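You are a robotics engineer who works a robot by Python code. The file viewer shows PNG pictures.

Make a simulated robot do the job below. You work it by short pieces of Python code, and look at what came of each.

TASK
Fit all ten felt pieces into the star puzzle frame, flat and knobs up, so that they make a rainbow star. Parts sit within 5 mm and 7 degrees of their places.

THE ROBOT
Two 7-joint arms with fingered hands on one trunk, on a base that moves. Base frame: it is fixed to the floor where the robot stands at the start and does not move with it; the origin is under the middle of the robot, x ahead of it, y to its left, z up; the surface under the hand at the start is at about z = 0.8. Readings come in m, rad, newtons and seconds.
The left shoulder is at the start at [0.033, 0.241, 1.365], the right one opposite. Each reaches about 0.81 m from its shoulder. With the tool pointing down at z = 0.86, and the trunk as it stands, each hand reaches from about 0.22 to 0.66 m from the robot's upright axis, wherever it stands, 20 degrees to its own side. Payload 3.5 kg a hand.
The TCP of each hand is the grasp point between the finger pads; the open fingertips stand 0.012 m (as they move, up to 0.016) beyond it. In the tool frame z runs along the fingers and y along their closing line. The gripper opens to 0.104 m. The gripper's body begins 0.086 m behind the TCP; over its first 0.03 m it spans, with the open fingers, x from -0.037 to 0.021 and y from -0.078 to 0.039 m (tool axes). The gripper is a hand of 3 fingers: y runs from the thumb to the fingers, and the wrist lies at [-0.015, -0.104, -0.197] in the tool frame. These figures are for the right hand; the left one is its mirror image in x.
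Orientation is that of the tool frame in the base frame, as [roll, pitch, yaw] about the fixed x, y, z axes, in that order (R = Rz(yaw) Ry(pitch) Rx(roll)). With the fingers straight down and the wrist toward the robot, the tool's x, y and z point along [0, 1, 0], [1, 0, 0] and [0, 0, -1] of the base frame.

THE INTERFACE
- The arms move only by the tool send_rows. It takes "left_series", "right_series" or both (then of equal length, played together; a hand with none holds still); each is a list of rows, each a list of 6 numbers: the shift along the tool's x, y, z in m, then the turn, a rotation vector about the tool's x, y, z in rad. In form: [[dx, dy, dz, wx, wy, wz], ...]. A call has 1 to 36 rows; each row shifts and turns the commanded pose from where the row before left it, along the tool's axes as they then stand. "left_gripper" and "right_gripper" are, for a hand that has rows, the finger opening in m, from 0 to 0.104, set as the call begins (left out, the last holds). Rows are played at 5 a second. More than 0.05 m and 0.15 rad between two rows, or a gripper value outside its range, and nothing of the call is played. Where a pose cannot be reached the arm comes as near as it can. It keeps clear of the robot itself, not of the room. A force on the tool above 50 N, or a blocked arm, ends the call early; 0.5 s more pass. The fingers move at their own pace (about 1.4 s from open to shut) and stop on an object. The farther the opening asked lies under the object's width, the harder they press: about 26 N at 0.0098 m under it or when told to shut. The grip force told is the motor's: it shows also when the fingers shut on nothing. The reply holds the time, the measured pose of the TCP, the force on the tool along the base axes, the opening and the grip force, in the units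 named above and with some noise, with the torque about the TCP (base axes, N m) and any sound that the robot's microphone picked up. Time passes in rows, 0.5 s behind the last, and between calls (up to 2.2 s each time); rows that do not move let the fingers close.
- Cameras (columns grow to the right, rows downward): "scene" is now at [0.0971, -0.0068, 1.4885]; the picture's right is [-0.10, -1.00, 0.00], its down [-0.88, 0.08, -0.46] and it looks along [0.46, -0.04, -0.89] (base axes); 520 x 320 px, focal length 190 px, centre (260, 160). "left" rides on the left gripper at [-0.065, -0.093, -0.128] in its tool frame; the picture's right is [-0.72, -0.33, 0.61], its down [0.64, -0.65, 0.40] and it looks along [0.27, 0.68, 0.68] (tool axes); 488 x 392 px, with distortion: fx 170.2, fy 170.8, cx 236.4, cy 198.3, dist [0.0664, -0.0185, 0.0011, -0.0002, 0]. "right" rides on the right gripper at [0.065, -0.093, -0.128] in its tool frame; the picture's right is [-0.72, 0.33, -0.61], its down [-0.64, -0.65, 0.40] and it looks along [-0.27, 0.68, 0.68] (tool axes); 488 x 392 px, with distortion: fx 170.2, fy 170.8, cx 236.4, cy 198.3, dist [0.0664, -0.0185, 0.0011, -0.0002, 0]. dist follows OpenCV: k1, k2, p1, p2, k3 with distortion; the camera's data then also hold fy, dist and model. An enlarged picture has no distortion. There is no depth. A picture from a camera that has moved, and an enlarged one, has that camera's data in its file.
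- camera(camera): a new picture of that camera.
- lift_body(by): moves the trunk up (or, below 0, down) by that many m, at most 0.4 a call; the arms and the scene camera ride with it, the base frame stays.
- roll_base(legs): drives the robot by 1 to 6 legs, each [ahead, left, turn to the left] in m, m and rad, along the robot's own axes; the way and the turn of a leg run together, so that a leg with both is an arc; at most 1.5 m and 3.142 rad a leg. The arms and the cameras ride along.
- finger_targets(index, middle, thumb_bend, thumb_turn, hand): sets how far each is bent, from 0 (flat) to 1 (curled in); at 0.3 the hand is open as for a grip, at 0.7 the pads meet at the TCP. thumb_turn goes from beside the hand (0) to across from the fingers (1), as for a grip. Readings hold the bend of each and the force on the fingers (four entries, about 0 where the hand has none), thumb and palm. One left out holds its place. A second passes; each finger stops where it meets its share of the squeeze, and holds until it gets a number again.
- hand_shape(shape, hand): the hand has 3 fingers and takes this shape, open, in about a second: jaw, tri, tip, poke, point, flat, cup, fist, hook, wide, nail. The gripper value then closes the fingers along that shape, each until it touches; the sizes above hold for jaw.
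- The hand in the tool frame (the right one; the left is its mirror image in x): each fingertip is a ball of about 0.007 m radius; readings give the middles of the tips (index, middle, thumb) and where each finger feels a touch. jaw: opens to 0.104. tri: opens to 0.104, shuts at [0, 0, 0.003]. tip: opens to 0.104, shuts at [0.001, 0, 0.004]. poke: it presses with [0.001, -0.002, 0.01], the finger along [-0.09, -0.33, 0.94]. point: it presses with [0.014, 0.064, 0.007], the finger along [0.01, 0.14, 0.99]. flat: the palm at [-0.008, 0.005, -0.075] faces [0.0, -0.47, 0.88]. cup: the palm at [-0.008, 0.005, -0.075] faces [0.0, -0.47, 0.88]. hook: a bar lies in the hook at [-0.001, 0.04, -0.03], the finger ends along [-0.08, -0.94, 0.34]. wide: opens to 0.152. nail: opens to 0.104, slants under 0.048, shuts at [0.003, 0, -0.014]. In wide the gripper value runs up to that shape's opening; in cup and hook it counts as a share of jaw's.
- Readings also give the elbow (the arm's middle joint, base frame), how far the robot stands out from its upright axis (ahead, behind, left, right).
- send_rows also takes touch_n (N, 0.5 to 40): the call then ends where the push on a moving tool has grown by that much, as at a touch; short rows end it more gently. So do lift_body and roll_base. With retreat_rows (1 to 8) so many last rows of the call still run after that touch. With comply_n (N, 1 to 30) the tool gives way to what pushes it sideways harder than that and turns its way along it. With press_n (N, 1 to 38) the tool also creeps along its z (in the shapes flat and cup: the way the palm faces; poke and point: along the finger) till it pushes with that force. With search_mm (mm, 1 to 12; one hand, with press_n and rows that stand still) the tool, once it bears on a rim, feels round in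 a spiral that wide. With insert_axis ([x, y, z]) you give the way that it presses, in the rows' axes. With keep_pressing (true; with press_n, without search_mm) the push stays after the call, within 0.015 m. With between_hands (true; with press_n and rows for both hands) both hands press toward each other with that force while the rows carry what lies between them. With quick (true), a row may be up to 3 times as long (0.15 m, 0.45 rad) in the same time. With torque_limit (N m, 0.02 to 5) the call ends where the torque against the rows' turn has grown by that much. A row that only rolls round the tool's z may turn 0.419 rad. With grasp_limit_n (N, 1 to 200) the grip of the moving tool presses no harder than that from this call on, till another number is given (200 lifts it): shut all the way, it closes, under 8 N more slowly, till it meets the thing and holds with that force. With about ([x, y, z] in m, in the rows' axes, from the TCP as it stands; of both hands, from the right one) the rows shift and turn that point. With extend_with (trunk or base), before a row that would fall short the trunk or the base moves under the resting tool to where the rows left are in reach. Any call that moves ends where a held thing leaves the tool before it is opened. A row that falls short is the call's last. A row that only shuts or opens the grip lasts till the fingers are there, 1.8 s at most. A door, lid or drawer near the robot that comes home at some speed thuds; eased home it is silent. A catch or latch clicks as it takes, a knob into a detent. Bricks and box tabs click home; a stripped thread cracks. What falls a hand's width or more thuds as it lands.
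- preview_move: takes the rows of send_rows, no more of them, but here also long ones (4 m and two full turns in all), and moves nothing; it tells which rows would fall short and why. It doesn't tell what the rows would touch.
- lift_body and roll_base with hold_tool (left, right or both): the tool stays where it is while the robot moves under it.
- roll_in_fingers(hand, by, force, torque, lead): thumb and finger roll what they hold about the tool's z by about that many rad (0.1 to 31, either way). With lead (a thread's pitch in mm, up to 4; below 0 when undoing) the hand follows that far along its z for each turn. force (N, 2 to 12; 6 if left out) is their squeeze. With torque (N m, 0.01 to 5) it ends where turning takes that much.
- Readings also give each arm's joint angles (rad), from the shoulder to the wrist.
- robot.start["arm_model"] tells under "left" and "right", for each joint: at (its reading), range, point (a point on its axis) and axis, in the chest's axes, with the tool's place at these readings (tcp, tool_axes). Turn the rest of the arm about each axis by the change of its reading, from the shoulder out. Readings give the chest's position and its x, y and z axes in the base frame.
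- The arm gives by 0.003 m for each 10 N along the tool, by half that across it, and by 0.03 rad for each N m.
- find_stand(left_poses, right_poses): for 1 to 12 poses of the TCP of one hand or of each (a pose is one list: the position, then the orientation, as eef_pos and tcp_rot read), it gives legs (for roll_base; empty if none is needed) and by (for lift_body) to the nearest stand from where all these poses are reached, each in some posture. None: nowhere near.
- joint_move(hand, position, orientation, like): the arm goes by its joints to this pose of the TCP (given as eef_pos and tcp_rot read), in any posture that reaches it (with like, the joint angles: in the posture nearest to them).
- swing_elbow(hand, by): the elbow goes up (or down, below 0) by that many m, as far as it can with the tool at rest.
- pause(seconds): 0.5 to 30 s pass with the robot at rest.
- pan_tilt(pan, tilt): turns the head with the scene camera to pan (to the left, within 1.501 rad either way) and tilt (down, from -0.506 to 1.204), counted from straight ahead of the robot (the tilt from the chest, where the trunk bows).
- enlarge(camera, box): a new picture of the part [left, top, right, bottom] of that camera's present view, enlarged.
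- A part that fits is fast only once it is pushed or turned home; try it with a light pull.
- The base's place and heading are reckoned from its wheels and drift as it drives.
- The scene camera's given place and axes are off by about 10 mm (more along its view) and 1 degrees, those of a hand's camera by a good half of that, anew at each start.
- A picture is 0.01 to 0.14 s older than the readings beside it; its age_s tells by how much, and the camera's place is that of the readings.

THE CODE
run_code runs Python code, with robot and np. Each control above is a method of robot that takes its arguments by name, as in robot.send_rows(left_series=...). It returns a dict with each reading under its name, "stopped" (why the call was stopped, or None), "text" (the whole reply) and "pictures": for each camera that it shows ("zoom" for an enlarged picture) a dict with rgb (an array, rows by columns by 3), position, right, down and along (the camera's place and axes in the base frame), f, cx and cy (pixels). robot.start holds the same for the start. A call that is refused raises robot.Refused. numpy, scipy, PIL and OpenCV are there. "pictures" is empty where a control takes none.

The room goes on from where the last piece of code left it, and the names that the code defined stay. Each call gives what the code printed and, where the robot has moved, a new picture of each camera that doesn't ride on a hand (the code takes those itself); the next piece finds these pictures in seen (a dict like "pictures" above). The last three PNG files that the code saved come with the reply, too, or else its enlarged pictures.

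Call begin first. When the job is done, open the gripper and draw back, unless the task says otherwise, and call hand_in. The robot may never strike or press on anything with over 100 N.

Request:
begin()

```text
The code runs in /workdir/runs/start0.
time_s: 0.0
left_eef_pos: [0.4015, 0.0811, 1.1054]
left_tcp_rot: [3.141, -0.001, 1.57]
left_contact_force: [-0.2, 0.0, 0.2]
left_wrist_torque: [0.03, -0.01, -0.01]
left_width: 0.1036
left_grasp_force: 0.0
left_shape: jaw
left_bend: [0.3, 0.3, 0.3, 0.97]
left_finger forces: [0.1, 0.0, 0.0, 0.0, 0.1, 0.1]
left_fingertips: [[-0.0058, 0.0578, 0.0033], [0.0109, 0.0585, 0.0034], [0.0002, -0.0588, 0.002]]
left_joint angles: [0.408, 0.003, -0.574, 2.231, -0.157, -1.993, 0.492]
left_elbow: [0.1664, 0.2268, 1.0933]
right_eef_pos: [0.3641, -0.1874, 1.027]
right_tcp_rot: [-3.14, 0.001, 1.571]
right_contact_force: [-0.1, 0.3, -0.5]
right_wrist_torque: [-0.03, 0.01, -0.04]
right_width: 0.1035
right_grasp_force: 0.0
right_shape: jaw
right_bend: [0.3, 0.3, 0.3, 0.97]
right_finger forces: [0.0, 0.0, 0.0, 0.0, 0.1, 0.0]
right_fingertips: [[0.0055, 0.0581, 0.0021], [-0.0113, 0.0588, 0.004], [0.0001, -0.0595, 0.0015]]
right_joint angles: [0.005, 0.257, -0.295, 2.382, 0.009, -1.667, 0.389]
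right_elbow: [0.0498, -0.3087, 1.0718]
trunk travel left (down, up): [-0.46, 0.294]
robot x, y, heading: [0.0004, 0.0023, 0.0]
stands out: [0.478, 0.24, 0.303, 0.372]
chest position: [0.0132, -0.0017, 1.3655]
chest axes: [[0.9994, 0.0, -0.0354], [0.0, 1.0, 0.0], [0.0354, 0.0, 0.9994]]
head pan, tilt: [-0.096, 1.087]
at 0 s; pictures: scene
```

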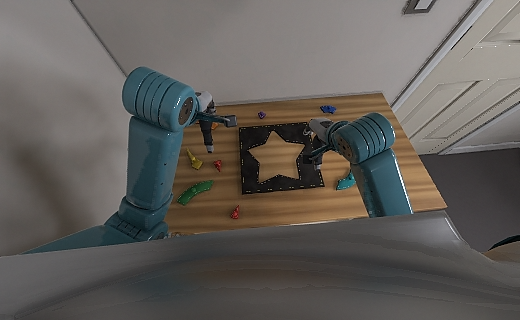

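```python
from PIL import Image
import cv2, json
print(robot.start.keys())
def save(p,name,scale=1):
    im=Image.fromarray(p['rgb'].astype(np.uint8))
    if scale!=1: im=im.resize((int(im.width*scale),int(im.height*scale)),Image.LANCZOS)
    im.save(name)
r=robot.enlarge(camera='scene',box=[160,80,380,240])
p=r['pictures']['zoom']
print({k:(v if k!='rgb' else v.shape) for k,v in p.items()})
save(p,'z0.png')
for c in ['left','right']:
    r=robot.camera(camera=c); p=r['pictures'][c]
    print({k:(v if k!='rgb' else v.shape) for k,v in p.items()})
    save(p,c+'.png',2)
print(robot.start['arm_model'])
```

```text
dict_keys(['stopped', 'text', 'time_s', 'left_eef_pos', 'left_tcp_rot', 'left_contact_force', 'left_wrist_torque', 'left_width', 'left_grasp_force', 'left_shape', 'left_bend', 'left_finger forces', 'left_fingertips', 'left_joint angles', 'left_elbow', 'right_eef_pos', 'right_tcp_rot', 'right_contact_force', 'right_wrist_torque', 'right_width', 'right_grasp_force', 'right_shape', 'right_bend', 'right_finger forces', 'right_fingertips', 'right_joint angles', 'right_elbow', 'trunk travel left (down, up)', 'robot x, y, heading', 'stands out', 'chest position', 'chest axes', 'head pan, tilt', 'pictures', 'arm_model'])
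{'position': array([ 0.0971, -0.0068,  1.4885]), 'right': array([-0.0959, -0.9954,  0.    ]), 'down': array([-0.8816,  0.0849, -0.4643]), 'along': array([ 0.4621, -0.0445, -0.8857]), 'f': 379.3, 'cx': 240.0, 'cy': 160.0, 'age_s': 0.088, 'rgb': (320, 520, 3)}
{'position': array([0.309 , 0.0152, 1.2356]), 'right': array([-0.3259, -0.7189, -0.614 ]), 'down': array([-0.6528,  0.6409, -0.4038]), 'along': array([ 0.6839,  0.2692, -0.6782]), 'f': 170.2, 'cx': 236.4, 'cy': 198.3, 'fy': 170.8, 'dist': array([ 0.0664, -0.0185,  0.0011, -0.0002,  0.    ]), 'model': 'radial', 'age_s': 0.089, 'rgb': (392, 488, 3)}
{'position': array([ 0.2713, -0.123 ,  1.1558]), 'right': array([ 0.3249, -0.7199,  0.6133]), 'down': array([-0.6524, -0.6401, -0.4057]), 'along': array([ 0.6847, -0.2683, -0.6776]), 'f': 170.2, 'cx': 236.4, 'cy': 198.3, 'fy': 170.8, 'dist': array([ 0.0664, -0.0185,  0.0011, -0.0002,  0.    ]), 'model': 'radial', 'age_s': 0.085, 'rgb': (392, 488, 3)}
{'left': {'at': [0.40893, 0.00401, -0.57404, 2.23088, -0.15743, -1.99386, 0.49271], 'range': [[-1.15192, 2.96706], [-0.40143, 2.56563], [-2.56563, 2.56563], [0.03491, 2.51327], [-2.86234, 2.86234], [-2.00713, 2.00713], [-3.00197, 3.00197]], 'point': [[0.02, 0.1735, 0.0], [0.02, 0.2405, 0.0], [0.056, 0.2409, -0.083], [0.1621, 0.2261, -0.2672], [0.2172, 0.1782, -0.2087], [0.2864, 0.0965, -0.0526], [0.3211, 0.0965, -0.0953]], 'axis': [[0.0, -1.0, 0.0], [0.9176, 0.0, 0.3976], [-0.3976, -0.0039, 0.9176], [-0.497, -0.8397, -0.219], [-0.3655, 0.4314, -0.8248], [-0.3675, -0.881, -0.298], [-0.6297, -0.0001, 0.7768]], 'slides': [False, False, False, False, False, False, False], 'tcp': [0.3978, 0.0814, -0.246], 'tool_axes': [[0.0, 1.0, 0.0001], [0.9994, 0.0, 0.0354], [0.0354, 0.0001, -0.9994]]}, 'right': {'at': [0.00524, 0.25744, -0.29426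, 2.38237, 0.00873, -1.66627, 0.38921], 'range': [[-1.15192, 2.96706], [-0.40143, 2.56563], [-2.56563, 2.56563], [0.03491, 2.51327], [-2.86234, 2.86234], [-2.00713, 2.00713], [-3.00197, 3.00197]], 'point': [[0.02, -0.1735, 0.0], [0.02, -0.2405, 0.0], [0.0205, -0.2636, -0.0875], [0.049, -0.3092, -0.2936], [0.1275, -0.2748, -0.2559], [0.2515, -0.2033, -0.1321], [0.2862, -0.2033, -0.1748]], 'axis': [[0.0, -1.0, 0.0], [-1.0, 0.0, -0.0052], [0.005, -0.2545, -0.9671], [0.2887, -0.9255, 0.2451], [0.6554, 0.3777, 0.654], [0.2948, -0.9252, 0.2389], [0.6297, 0.0001, -0.7769]], 'slides': [False, False, False, False, False, False, False], 'tcp': [0.3629, -0.1882, -0.3255], 'tool_axes': [[0.0001, 1.0, 0.0001], [0.9994, -0.0001, 0.0353], [0.0353, 0.0001, -0.9994]]}}
at 0 s; pictures: z0.png, left.png, right.png
```

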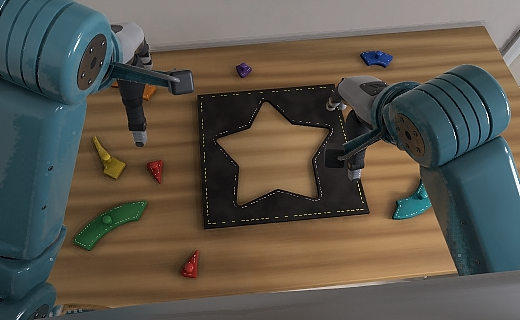

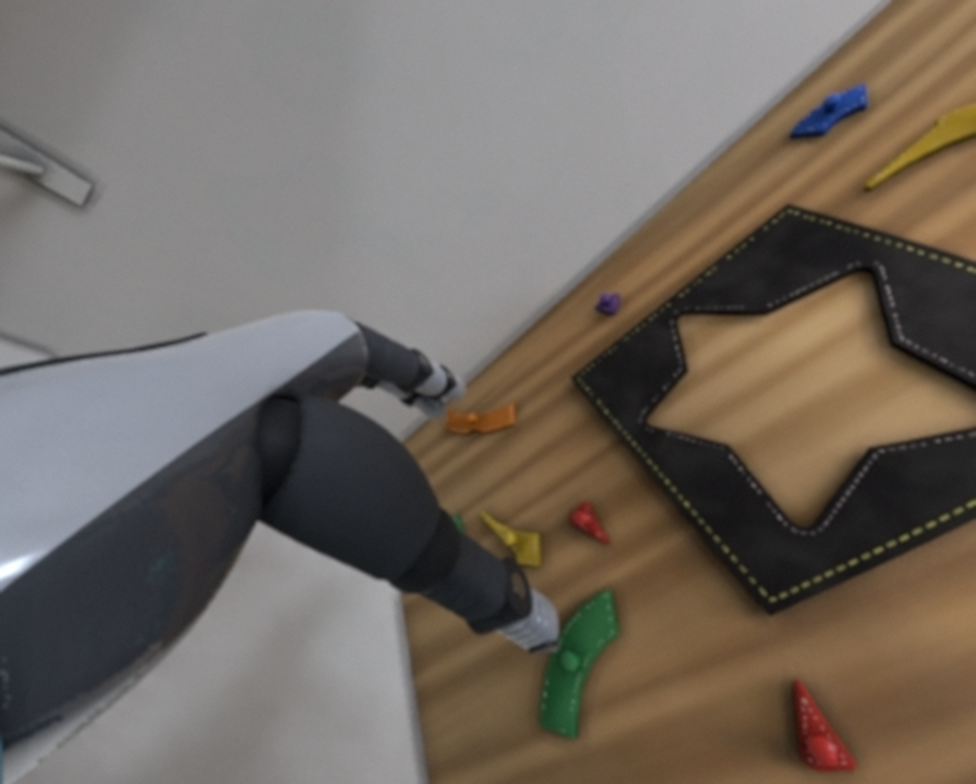

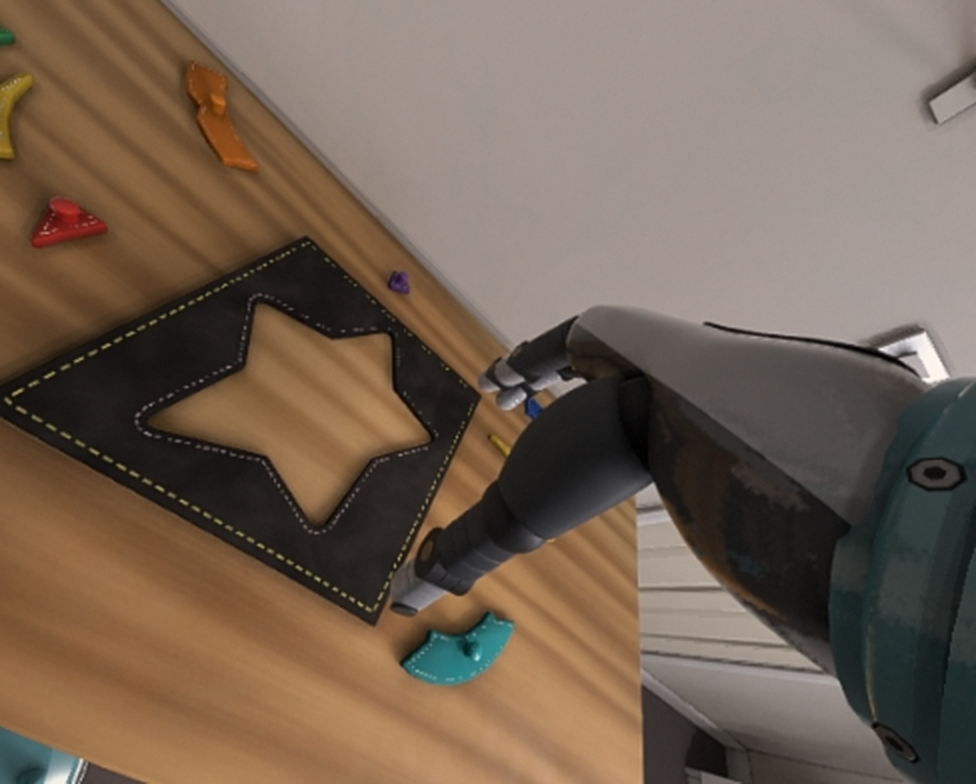

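```python
from scipy.spatial.transform import Rotation as Rot
np.set_printoptions(precision=4,suppress=True,linewidth=160)
def ray(p,u,v):
    u=np.atleast_1d(np.array(u,float)); v=np.atleast_1d(np.array(v,float))
    fx=p['f']; fy=p.get('fy',fx)
    if p.get('dist') is not None:
        K=np.array([[fx,0,p['cx']],[0,fy,p['cy']],[0,0,1]])
        xy=cv2.undistortPointsIter(np.stack([u,v],1)[:,None,:],K,np.array(p['dist'],float),None,None,(3,50,1e-9))[:,0,:]
    else:
        xy=np.stack([(u-p['cx'])/fx,(v-p['cy'])/fy],1)
    return xy[:,:1]*p['right']+xy[:,1:]*p['down']+p['along']
def bp(p,u,v,z=0.8):
    d=ray(p,u,v); t=(z-p['position'][2])/d[:,2]
    return np.squeeze(p['position']+d*t[:,None])
def proj(p,X):
    X=np.atleast_2d(X)-p['position']
    zc=X@p['along']; x=X@p['right']/zc; y=X@p['down']/zc
    if p.get('dist') is not None:
        k1,k2,p1,p2,k3=p['dist']; r2=x*x+y*y
        rad=1+k1*r2+k2*r2*r2+k3*r2**3
        x,y=x*rad+2*p1*x*y+p2*(r2+2*x*x), y*rad+p1*(r2+2*y*y)+2*p2*x*y
    return np.stack([p['cx']+p['f']*x,p['cy']+p.get('fy',p['f'])*y],1)
s=robot.start['pictures']['scene']
for uv in [(382,93),(447,208),(215,105),(170,235),(239,127),(310,122),(325,187),(242,194)]:
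    print(uv,bp(s,*uv))
print(robot.start['text'])
```

```text
(382, 93) [ 0.7763 -0.689   0.8   ]
(447, 208) [ 0.1961 -0.6963  0.8   ]
(215, 105) [0.7761 0.1464 0.8   ]
(170, 235) [0.1994 0.2904 0.8   ]
(239, 127) [0.6327 0.0368 0.8   ]
(310, 122) [ 0.63   -0.2882  0.8   ]
(325, 187) [ 0.3168 -0.2771  0.8   ]
(242, 194) [0.3196 0.0395 0.8   ]
time_s: 0.0
left_eef_pos: [0.4015, 0.0811, 1.1054]
left_tcp_rot: [3.141, -0.001, 1.57]
left_contact_force: [-0.2, 0.0, 0.2]
left_wrist_torque: [0.03, -0.01, -0.01]
left_width: 0.1036
left_grasp_force: 0.0
left_shape: jaw
left_bend: [0.3, 0.3, 0.3, 0.97]
left_finger forces: [0.1, 0.0, 0.0, 0.0, 0.1, 0.1]
left_fingertips: [[-0.0058, 0.0578, 0.0033], [0.0109, 0.0585, 0.0034], [0.0002, -0.0588, 0.002]]
left_joint angles: [0.408, 0.003, -0.574, 2.231, -0.157, -1.993, 0.492]
left_elbow: [0.1664, 0.2268, 1.0933]
right_eef_pos: [0.3641, -0.1874, 1.027]
right_tcp_rot: [-3.14, 0.001, 1.571]
right_contact_force: [-0.1, 0.3, -0.5]
right_wrist_torque: [-0.03, 0.01, -0.04]
right_width: 0.1035
right_grasp_force: 0.0
right_shape: jaw
right_bend: [0.3, 0.3, 0.3, 0.97]
right_finger forces: [0.0, 0.0, 0.0, 0.0, 0.1, 0.0]
right_fingertips: [[0.0055, 0.0581, 0.0021], [-0.0113, 0.0588, 0.004], [0.0001, -0.0595, 0.0015]]
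right_joint angles: [0.005, 0.257, -0.295, 2.382, 0.009, -1.667, 0.389]
right_elbow: [0.0498, -0.3087, 1.0718]
trunk travel left (down, up): [-0.46, 0.294]
robot x, y, heading: [0.0004, 0.0023, 0.0]
stands out: [0.478, 0.24, 0.303, 0.372]
chest position: [0.0132, -0.0017, 1.3655]
chest axes: [[0.9994, 0.0, -0.0354], [0.0, 1.0, 0.0], [0.0354, 0.0, 0.9994]]
head pan, tilt: [-0.096, 1.087]
at 0 s; pictures: none, as the robot has not moved
```

```python
S={}
def upd(r):
    for k,v in r.items():
        if k not in('pictures','text'): S[k]=v
    return r
upd(robot.start)
def pose(h):
    return np.array(S[h+'_eef_pos'],float), Rot.from_euler('xyz',S[h+'_tcp_rot']).as_matrix()
R0=np.array([[0,1,0],[1,0,0],[0,0,-1]],float).T
def Rz(a): return Rot.from_rotvec([0,0,a]).as_matrix()
def Rdown(yaw_deg=0): return Rz(np.radians(yaw_deg))@R0
def mkrows(p0,Ra,p1,Rb,step=0.03,astep=0.12,n=None):
    dv=Rot.from_matrix(Ra.T@Rb).as_rotvec()
    if n is None: n=int(max(1,np.ceil(np.linalg.norm(p1-p0)/step),np.ceil(np.linalg.norm(dv)/astep)))
    rows=[];R=Ra.copy()
    for i in range(n):
        rows.append([float(x) for x in np.r_[R.T@((p1-p0)/n),dv/n]])
        R=R@Rot.from_rotvec(dv/n).as_matrix()
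    return rows
def brief(h,r=None):
    p,R=pose(h)
    print(h,'p',p,'rpy',np.degrees(S[h+'_tcp_rot']).round(1),'F',S[h+'_contact_force'],'w',S[h+'_width'],'g',S[h+'_grasp_force'],'stop',S.get('stopped'))
def move(h,p1,R1=None,step=0.03,astep=0.12,grip=None,hold=0,verbose=True,**kw):
    p0,Ra=pose(h)
    if R1 is None: R1=Ra
    rows=mkrows(p0,Ra,np.array(p1,float),R1,step,astep)+[[0]*6]*hold
    while rows:
        a={h+'_series':rows[:36]}; rows=rows[36:]
        if grip is not None: a[h+'_gripper']=grip
        r=upd(robot.send_rows(**a,**kw))
        if r['stopped']: break
    if verbose: brief(h)
    return r
def prev(h,p1,R1):
    p0,Ra=pose(h)
    rows=mkrows(p0,Ra,np.array(p1,float),R1,0.05,0.15)
    r=robot.preview_move(**{h+'_series':rows})
    return r['text']
print(prev('left',[0.33,0.36,1.15],Rdown(20)))
print(prev('right',[0.30,-0.50,1.15],Rdown(-30)))
```

```text
left hand would fall short: row 3, 4, 5, 6 (row 3: joint 4 at its end (1 is at the shoulder); short by 0.007 m and 0.0 rad; the last pose is in reach with the trunk moved by 0.1 m; with extend_with the robot looks for a place from which the rows are in reach)
left fingertips at the last pose, as now bent (base frame): [[0.386, 0.375, 1.147], [0.382, 0.391, 1.146], [0.274, 0.34, 1.148]]
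right hand would fall short: row 3 (row 3: joint 4 at its end (1 is at the shoulder); short by 0.037 m and 0.052 rad; another posture of the arm reaches the last pose; with extend_with the robot looks for a place from which the rows are in reach)
right fingertips at the last pose, as now bent (base frame): [[0.353, -0.525, 1.147], [0.345, -0.54, 1.146], [0.248, -0.471, 1.148]]
at 0 s; pictures: scene
```

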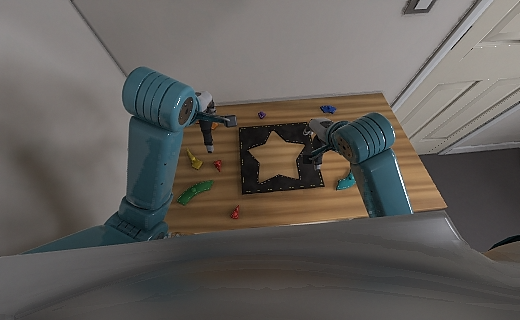

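```python
r=upd(robot.pan_tilt(pan=0.9,tilt=0.8)); pl=robot.camera(camera='scene')['pictures']['scene']; save(pl,'a.png',2)
r=upd(robot.pan_tilt(pan=-0.9,tilt=0.8)); pr=robot.camera(camera='scene')['pictures']['scene']; save(pr,'b.png',2)
r=upd(robot.pan_tilt(pan=-0.15,tilt=1.05))
```

```text
at 5 s; pictures: scene, a.png, b.png
```

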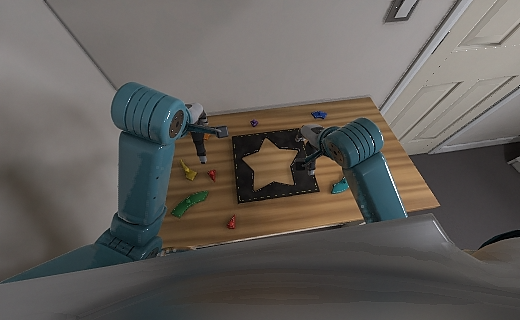

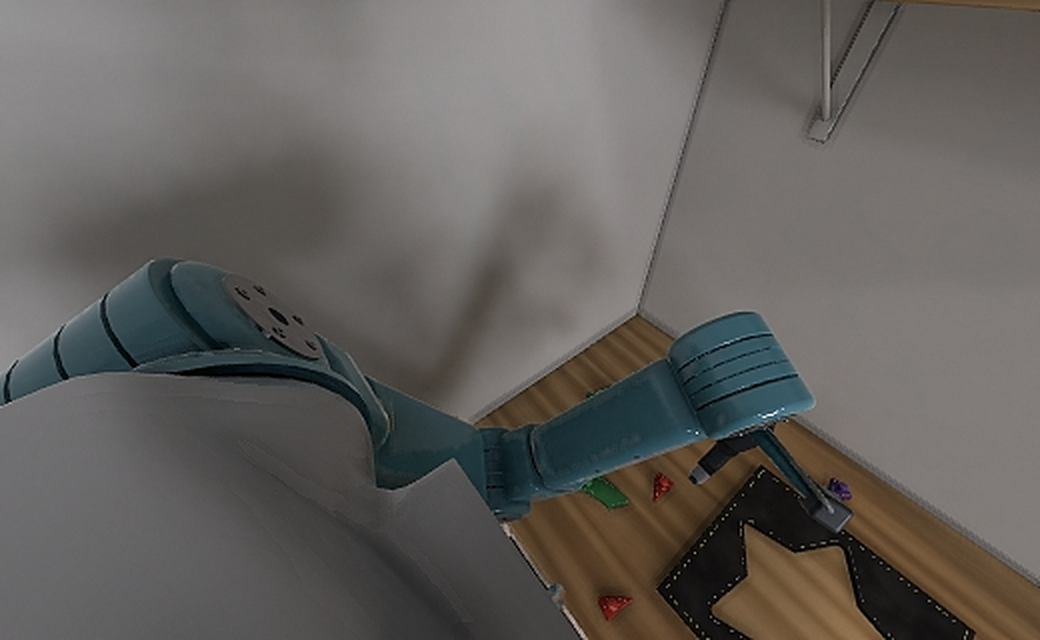

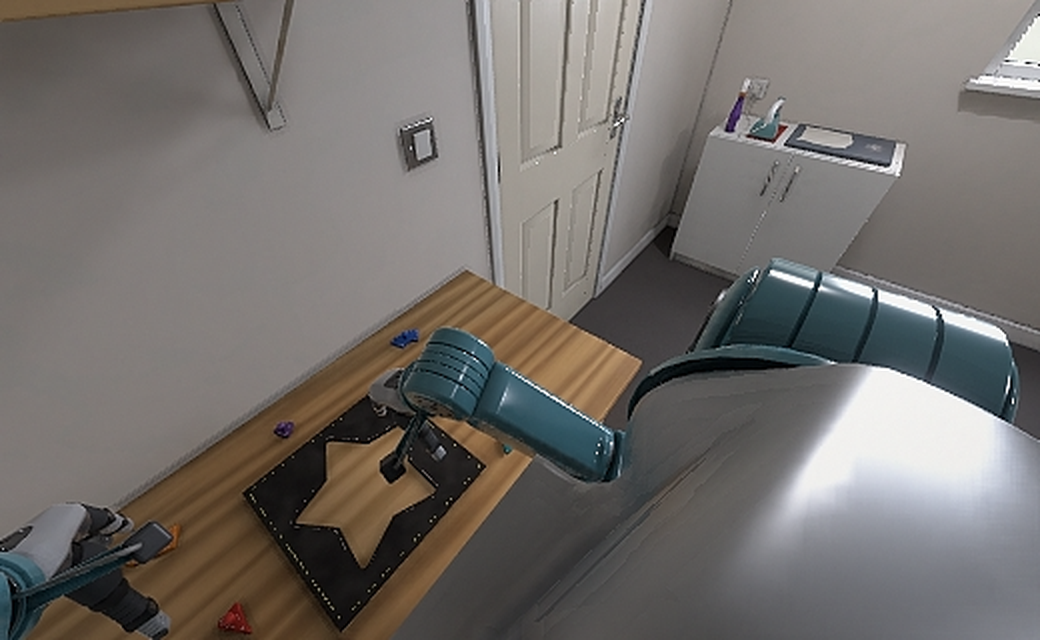

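```python
print('corner',bp(pl,637/2,315/2),bp(pl,475/2,422/2), 'front',bp(pl,1030/2,580/2))
for P in [(820,135),(880,5),(1030,8)]:
    d=ray(pl,P[0]/2,P[1]/2)[0]; t=(0.78-pl['position'][0])/d[0]; print(pl['position']+t*d)
print(prev('left',[0.42,0.30,1.10],Rdown(0)))
print(prev('right',[0.40,-0.50,1.05],Rdown(-20)))
```

```text
corner [0.768  0.4347 0.8   ] [0.2568 0.4401 0.8   ] front [ 0.7868 -0.3313  0.8   ]
[0.78   0.2511 1.3052]
[0.78   0.2613 1.4498]
[0.78   0.1358 1.458 ]
every row is in reach
left fingertips at the last pose, as now bent (base frame): [[0.478, 0.294, 1.097], [0.479, 0.311, 1.096], [0.361, 0.3, 1.098]]
every row is in reach
right fingertips at the last pose, as now bent (base frame): [[0.456, -0.515, 1.047], [0.451, -0.531, 1.046], [0.344, -0.481, 1.048]]
at 5 s; pictures: scene
```

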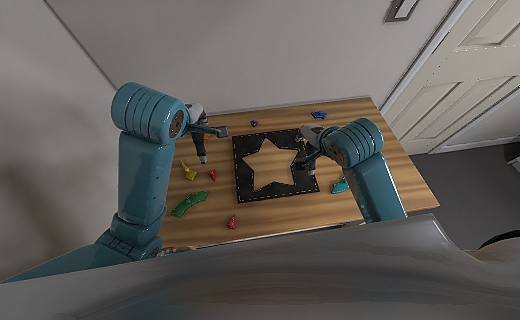

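```python
move('right',[0.40,-0.50,1.05],Rdown(-20))
move('left',[0.42,0.18,1.10],Rdown(0)); print(S['left_elbow'],S['stands out'])
move('left',[0.42,0.27,1.10],Rdown(0)); print(S['left_elbow'],S['stands out'])
r=robot.enlarge(camera='scene',box=[140,80,400,240]); p=r['pictures']['zoom']; save(p,'z0.png',2)
for c in ['left','right']:
    r=robot.camera(camera=c); p=r['pictures'][c]; save(p,c+'.png',2)
```

```text
right p [ 0.3997 -0.5012  1.0502] rpy [179.7  -0.4  70. ] F [-0.5, -0.1, -0.3] w 0.1035 g 0.1 stop None
left p [0.4186 0.1803 1.0998] rpy [180.    0.1  89.8] F [-0.4, -0.1, -0.4] w 0.1036 g 0.0 stop None
[0.1602, 0.3302, 1.1046] [0.496, 0.24, 0.397, 0.546]
left p [0.4219 0.2698 1.1002] rpy [180.   -0.1  89.8] F [-0.4, 0.8, -0.4] w 0.1037 g 0.1 stop None
[0.1279, 0.3817, 1.1152] [0.497, 0.24, 0.453, 0.546]
at 10 s; pictures: scene, z0.png, left.png, right.png
```

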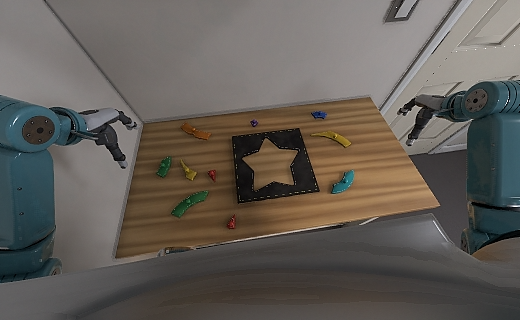

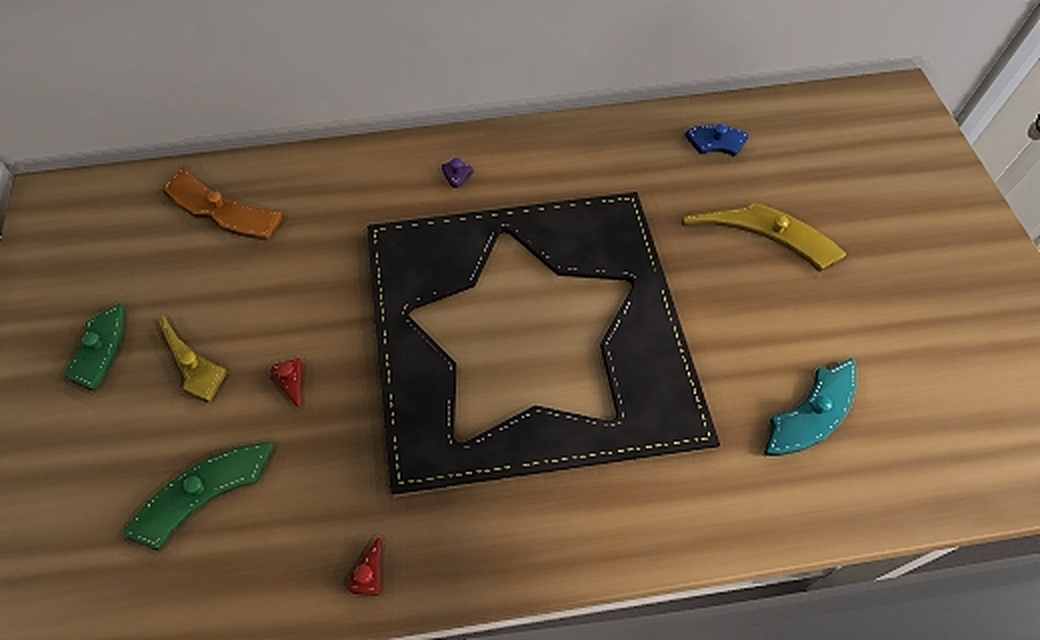

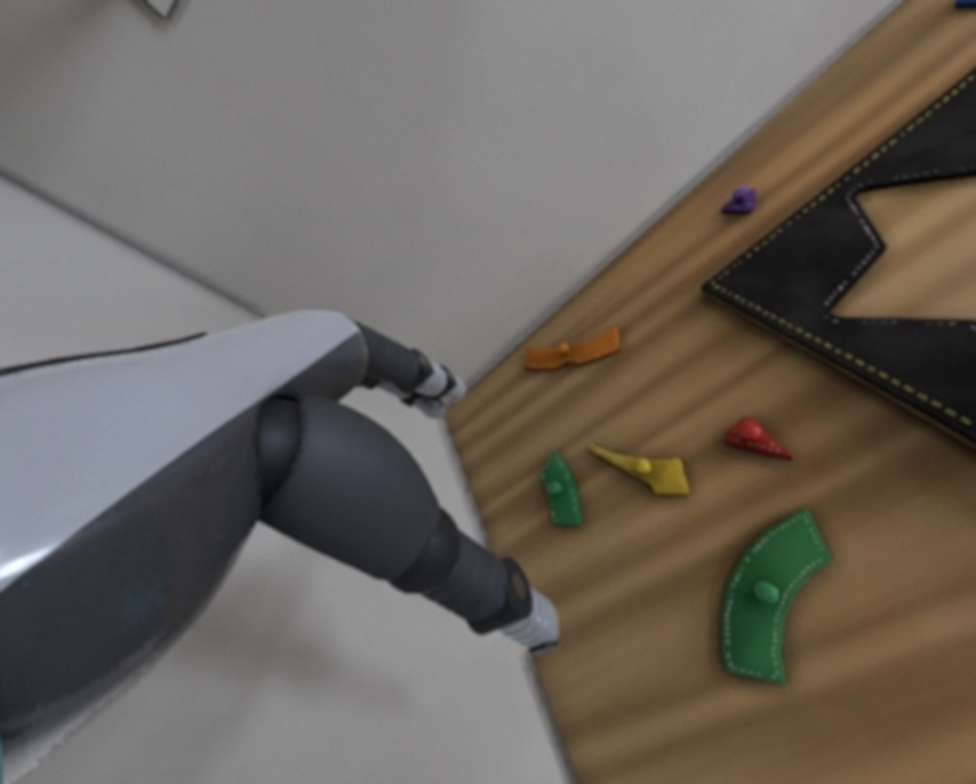

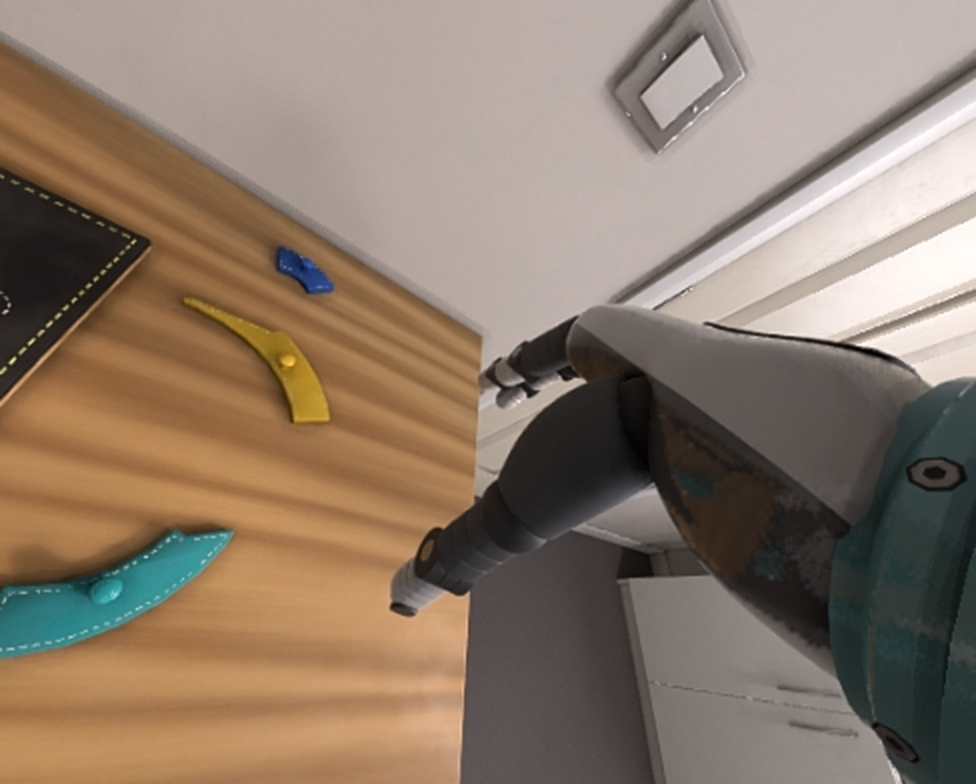

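```python
def zoom(cam,box):
    return robot.enlarge(camera=cam,box=[int(round(b)) for b in box])['pictures']['zoom']
def ortho(pics,x0,x1,y0,y1,z,res=0.0005):
    # image: up=+x, left=+y
    xs=np.arange(x1,x0,-res); ys=np.arange(y1,y0,-res)
    X,Y=np.meshgrid(xs,ys,indexing='ij')
    P=np.stack([X.ravel(),Y.ravel(),np.full(X.size,z)],1)
    acc=np.zeros(X.shape+(3,)); W=np.zeros(X.shape)
    for p in pics:
        uv=proj(p,P).astype(np.float32); u=uv[:,0].reshape(X.shape); v=uv[:,1].reshape(X.shape)
        h,w=p['rgb'].shape[:2]
        front=((P-p['position'])@p['along']>0.02).reshape(X.shape)
        wt=np.clip(np.minimum(np.minimum(u,w-1-u),np.minimum(v,h-1-v)),0,30)*front
        acc+=cv2.remap(p['rgb'].astype(np.float32),u,v,cv2.INTER_CUBIC)*wt[...,None]; W+=wt
    return np.clip(acc/np.maximum(W,1e-6)[...,None],0,255).astype(np.uint8)
tiles=[]
for v0 in [100,140,180]:
    for u0 in [150,220,290]:
        tiles.append(zoom('scene',[u0,v0,u0+87,v0+53]))
print([(t['f'],t['cx'],t['cy'],t['rgb'].shape) for t in tiles[:3]])
tiles0=tiles
O=ortho(tiles,0.22,0.78,-0.52,0.40,0.81,0.0007)
Image.fromarray(O).save('o.png'); save(tiles[4],'t4.png',2); save(tiles[3],'t3.png',2)
```

```text
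[(1133.5, 657.5, 360.2, (320, 520, 3)), (1133.5, 239.1, 360.2, (320, 520, 3)), (1133.5, -179.3, 360.2, (320, 520, 3))]
at 10 s; pictures: o.png, t4.png, t3.png
```

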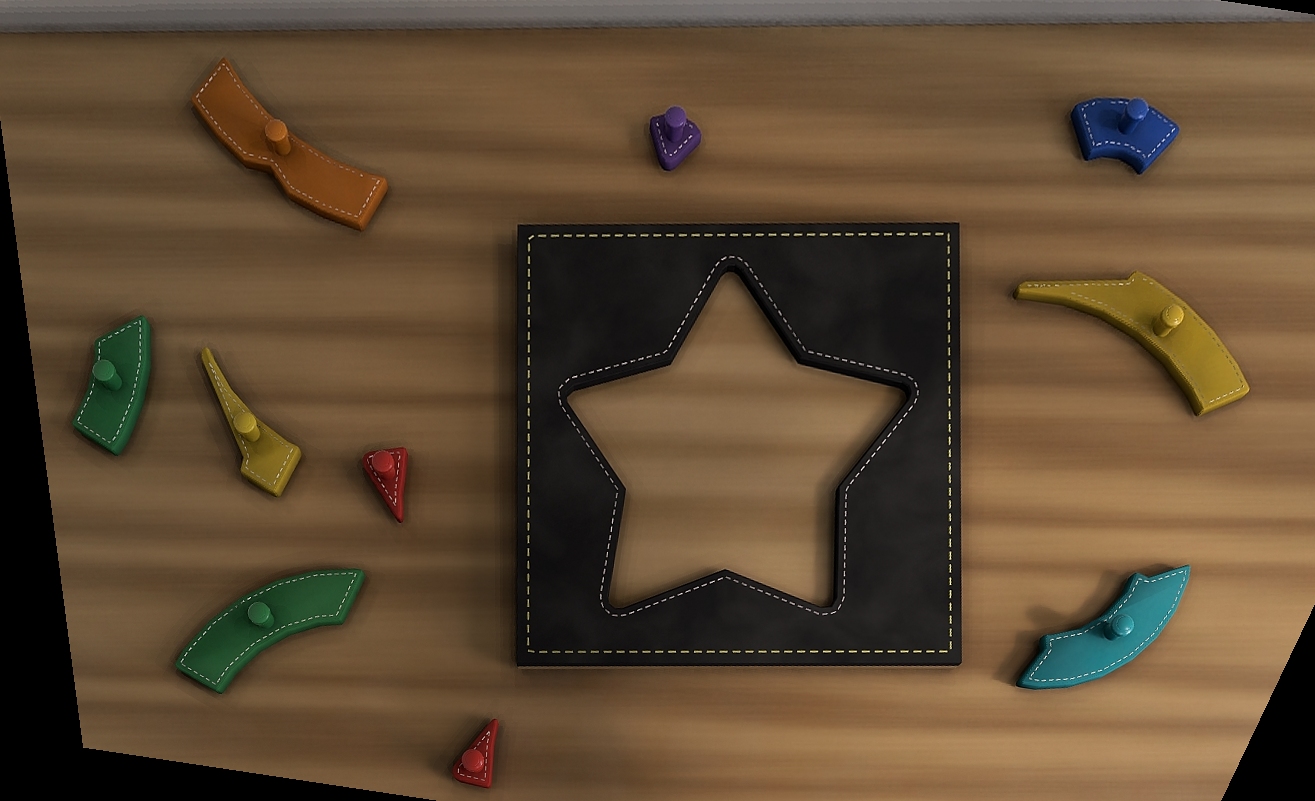

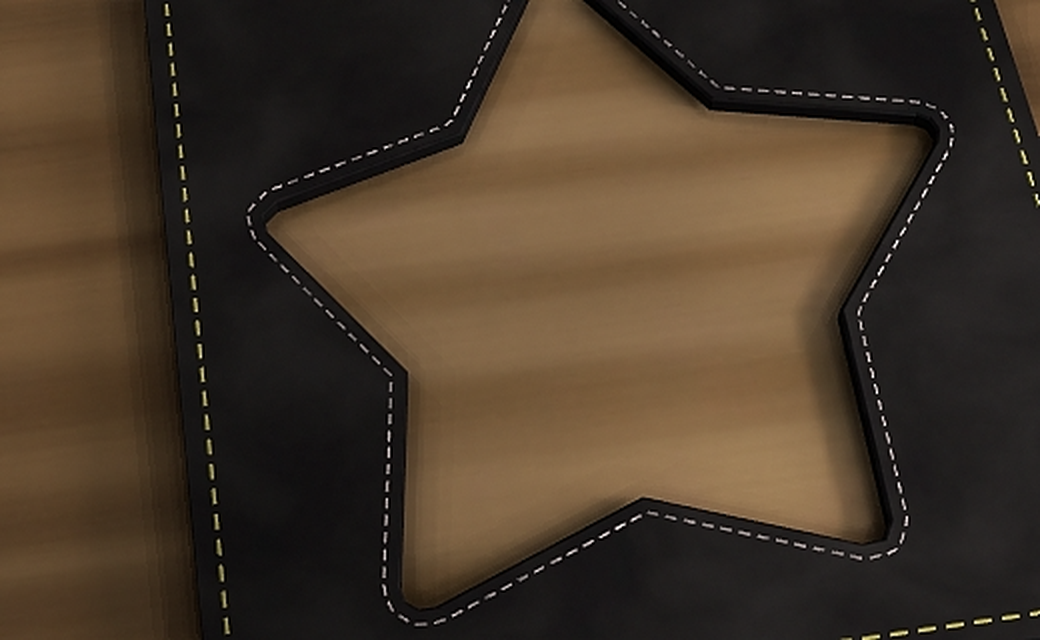

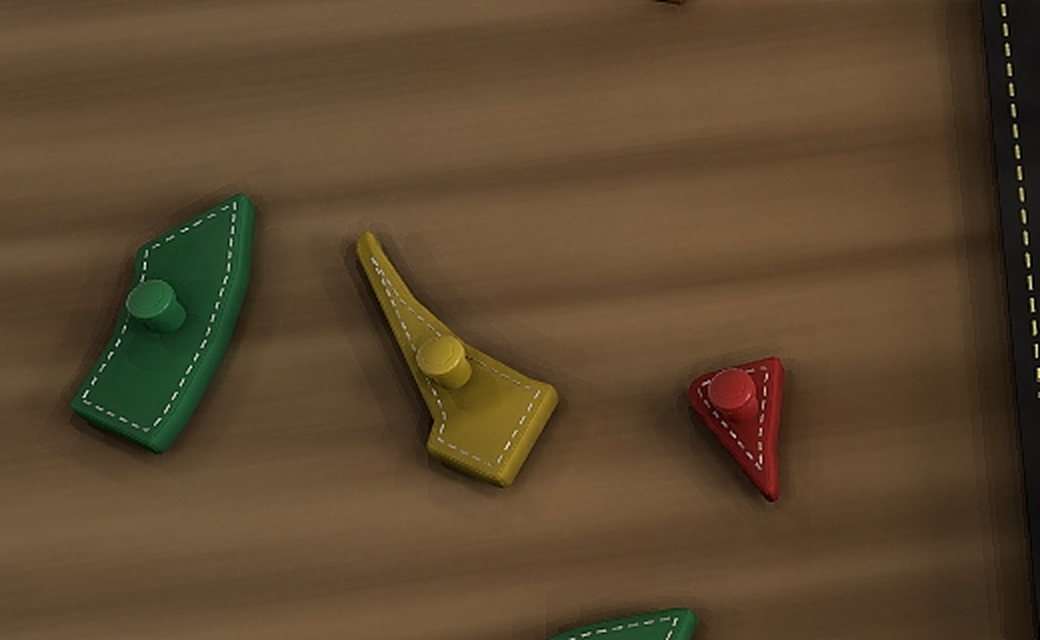

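```python
move('left',[0.42,0.20,1.08],Rdown(10)); print(S['left_elbow'],S['stands out'])
AM=robot.start['arm_model']
def rotm(a,t):
    K=np.array([[0,-a[2],a[1]],[a[2],0,-a[0]],[-a[1],a[0],0]]); return np.eye(3)+np.sin(t)*K+(1-np.cos(t))*K@K
def fk(h,q,chest=None):
    m=AM[h]; R=np.eye(3); t=np.zeros(3); pts=[];axs=[]
    for i in range(7):
        a=np.array(m['axis'][i]); a=a/np.linalg.norm(a); p=np.array(m['point'][i])
        pts.append(R@p+t); axs.append(R@a)
        Ri=rotm(a,q[i]-m['at'][i]); t=t+R@(p-Ri@p); R=R@Ri
    tcp=R@np.array(m['tcp'])+t; Rt=R@np.array(m['tool_axes']).T
    cp,cR=chest if chest is not None else (np.array(S['chest position']),np.array(S['chest axes']).T)
    return cR@tcp+cp, cR@Rt, np.array(pts)@cR.T+cp, np.array(axs)@cR.T
for h in ['left','right']:
    p,R,pts,ax=fk(h,S[h+'_joint angles']); print(p,pose(h)[0],Rot.from_matrix(R.T@pose(h)[1]).as_rotvec(),pts[3],S[h+'_elbow'])
print(S['chest position'],S['chest axes'])
kn={'orange':(0.676,0.204),'purple':(0.685,-0.073),'blue':(0.69,-0.39),'yelL':(0.549,-0.414),'teal':(0.338,-0.378),'grnS':(0.51,0.321),'yelS':(0.475,0.224),'red1':(0.45,0.128),'grnL':(0.345,0.214),'red2':(0.245,0.068)}
def P6(x,y,z,yaw): return [x,y,z,np.pi,0,np.radians(90+yaw)]
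print(robot.find_stand(right_poses=[P6(*kn['blue'],0.82,-10),P6(*kn['purple'],0.82,10),P6(*kn['teal'],0.82,0),P6(0.47,-0.11,0.82,0)])['text'])
print(robot.find_stand(left_poses=[P6(*kn['orange'],0.82,0),P6(*kn['grnS'],0.82,10),P6(*kn['red2'],0.82,0),P6(0.47,-0.11,0.82,-20)])['text'])
```

```text
left p [0.4198 0.1999 1.0801] rpy [-179.9   -0.1  100.4] F [-0.5, -0.8, -0.1] w 0.1037 g 0.0 stop None
[0.1493, 0.3244, 1.0959] [0.494, 0.24, 0.395, 0.546]
[0.4203 0.1973 1.0805] [0.4198 0.1999 1.0801] [ 0.0007  0.001  -0.0002] [0.1472 0.3262 1.098 ] [0.1493, 0.3244, 1.0959]
[ 0.4    -0.5026  1.0498] [ 0.4002 -0.5017  1.0502] [-0.0004  0.0002 -0.0023] [ 0.0509 -0.425   1.1236] [0.049, -0.4222, 1.1246]
[0.0133, -0.0019, 1.3654] [[0.9994, 0.0, -0.0355], [0.0, 1.0, 0.0001], [0.0355, -0.0001, 0.9994]]
legs: [[0.0, 0.0, 0.262]]
by: -0.2
legs: [[0.0, -0.075, 0.0], [0.0, 0.0, -0.524]]
by: -0.1
at 11 s; pictures: scene
```

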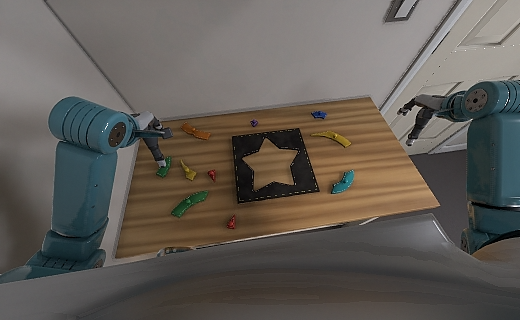

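```python
RES=0.0004
X0,X1,Y0,Y1=0.20,0.78,-0.52,0.40
O=ortho(tiles0,X0,X1,Y0,Y1,0.81,RES)
def px2w(c,r): return np.stack([X1-np.asarray(r)*RES,Y1-np.asarray(c)*RES],-1)
def w2px(P): P=np.asarray(P); return np.stack([(Y1-P[...,1])/RES,(X1-P[...,0])/RES],-1)
crops=[]
for n,k in kn.items():
    c,r=w2px(k).astype(int)
    Op=np.pad(O,((250,250),(250,250),(0,0)))
    crops.append(Op[r+250-200:r+250+200,c+250-220:c+250+220])
sheet=np.vstack([np.hstack(crops[0:4]),np.hstack(crops[4:8]),np.hstack(crops[8:10]+[crops[0]*0]*2)])
Image.fromarray(np.clip(sheet*1.4,0,255).astype(np.uint8)).save('sheet.png')
c0,r0=w2px((0.64,0.06)).astype(int); c1,r1=w2px((0.30,-0.29)).astype(int)
Image.fromarray((255*(O[r0:r1,c0:c1]/255.)**0.5).astype(np.uint8)).save('fr.png')
```

```text
at 11 s; pictures: sheet.png, fr.png
```

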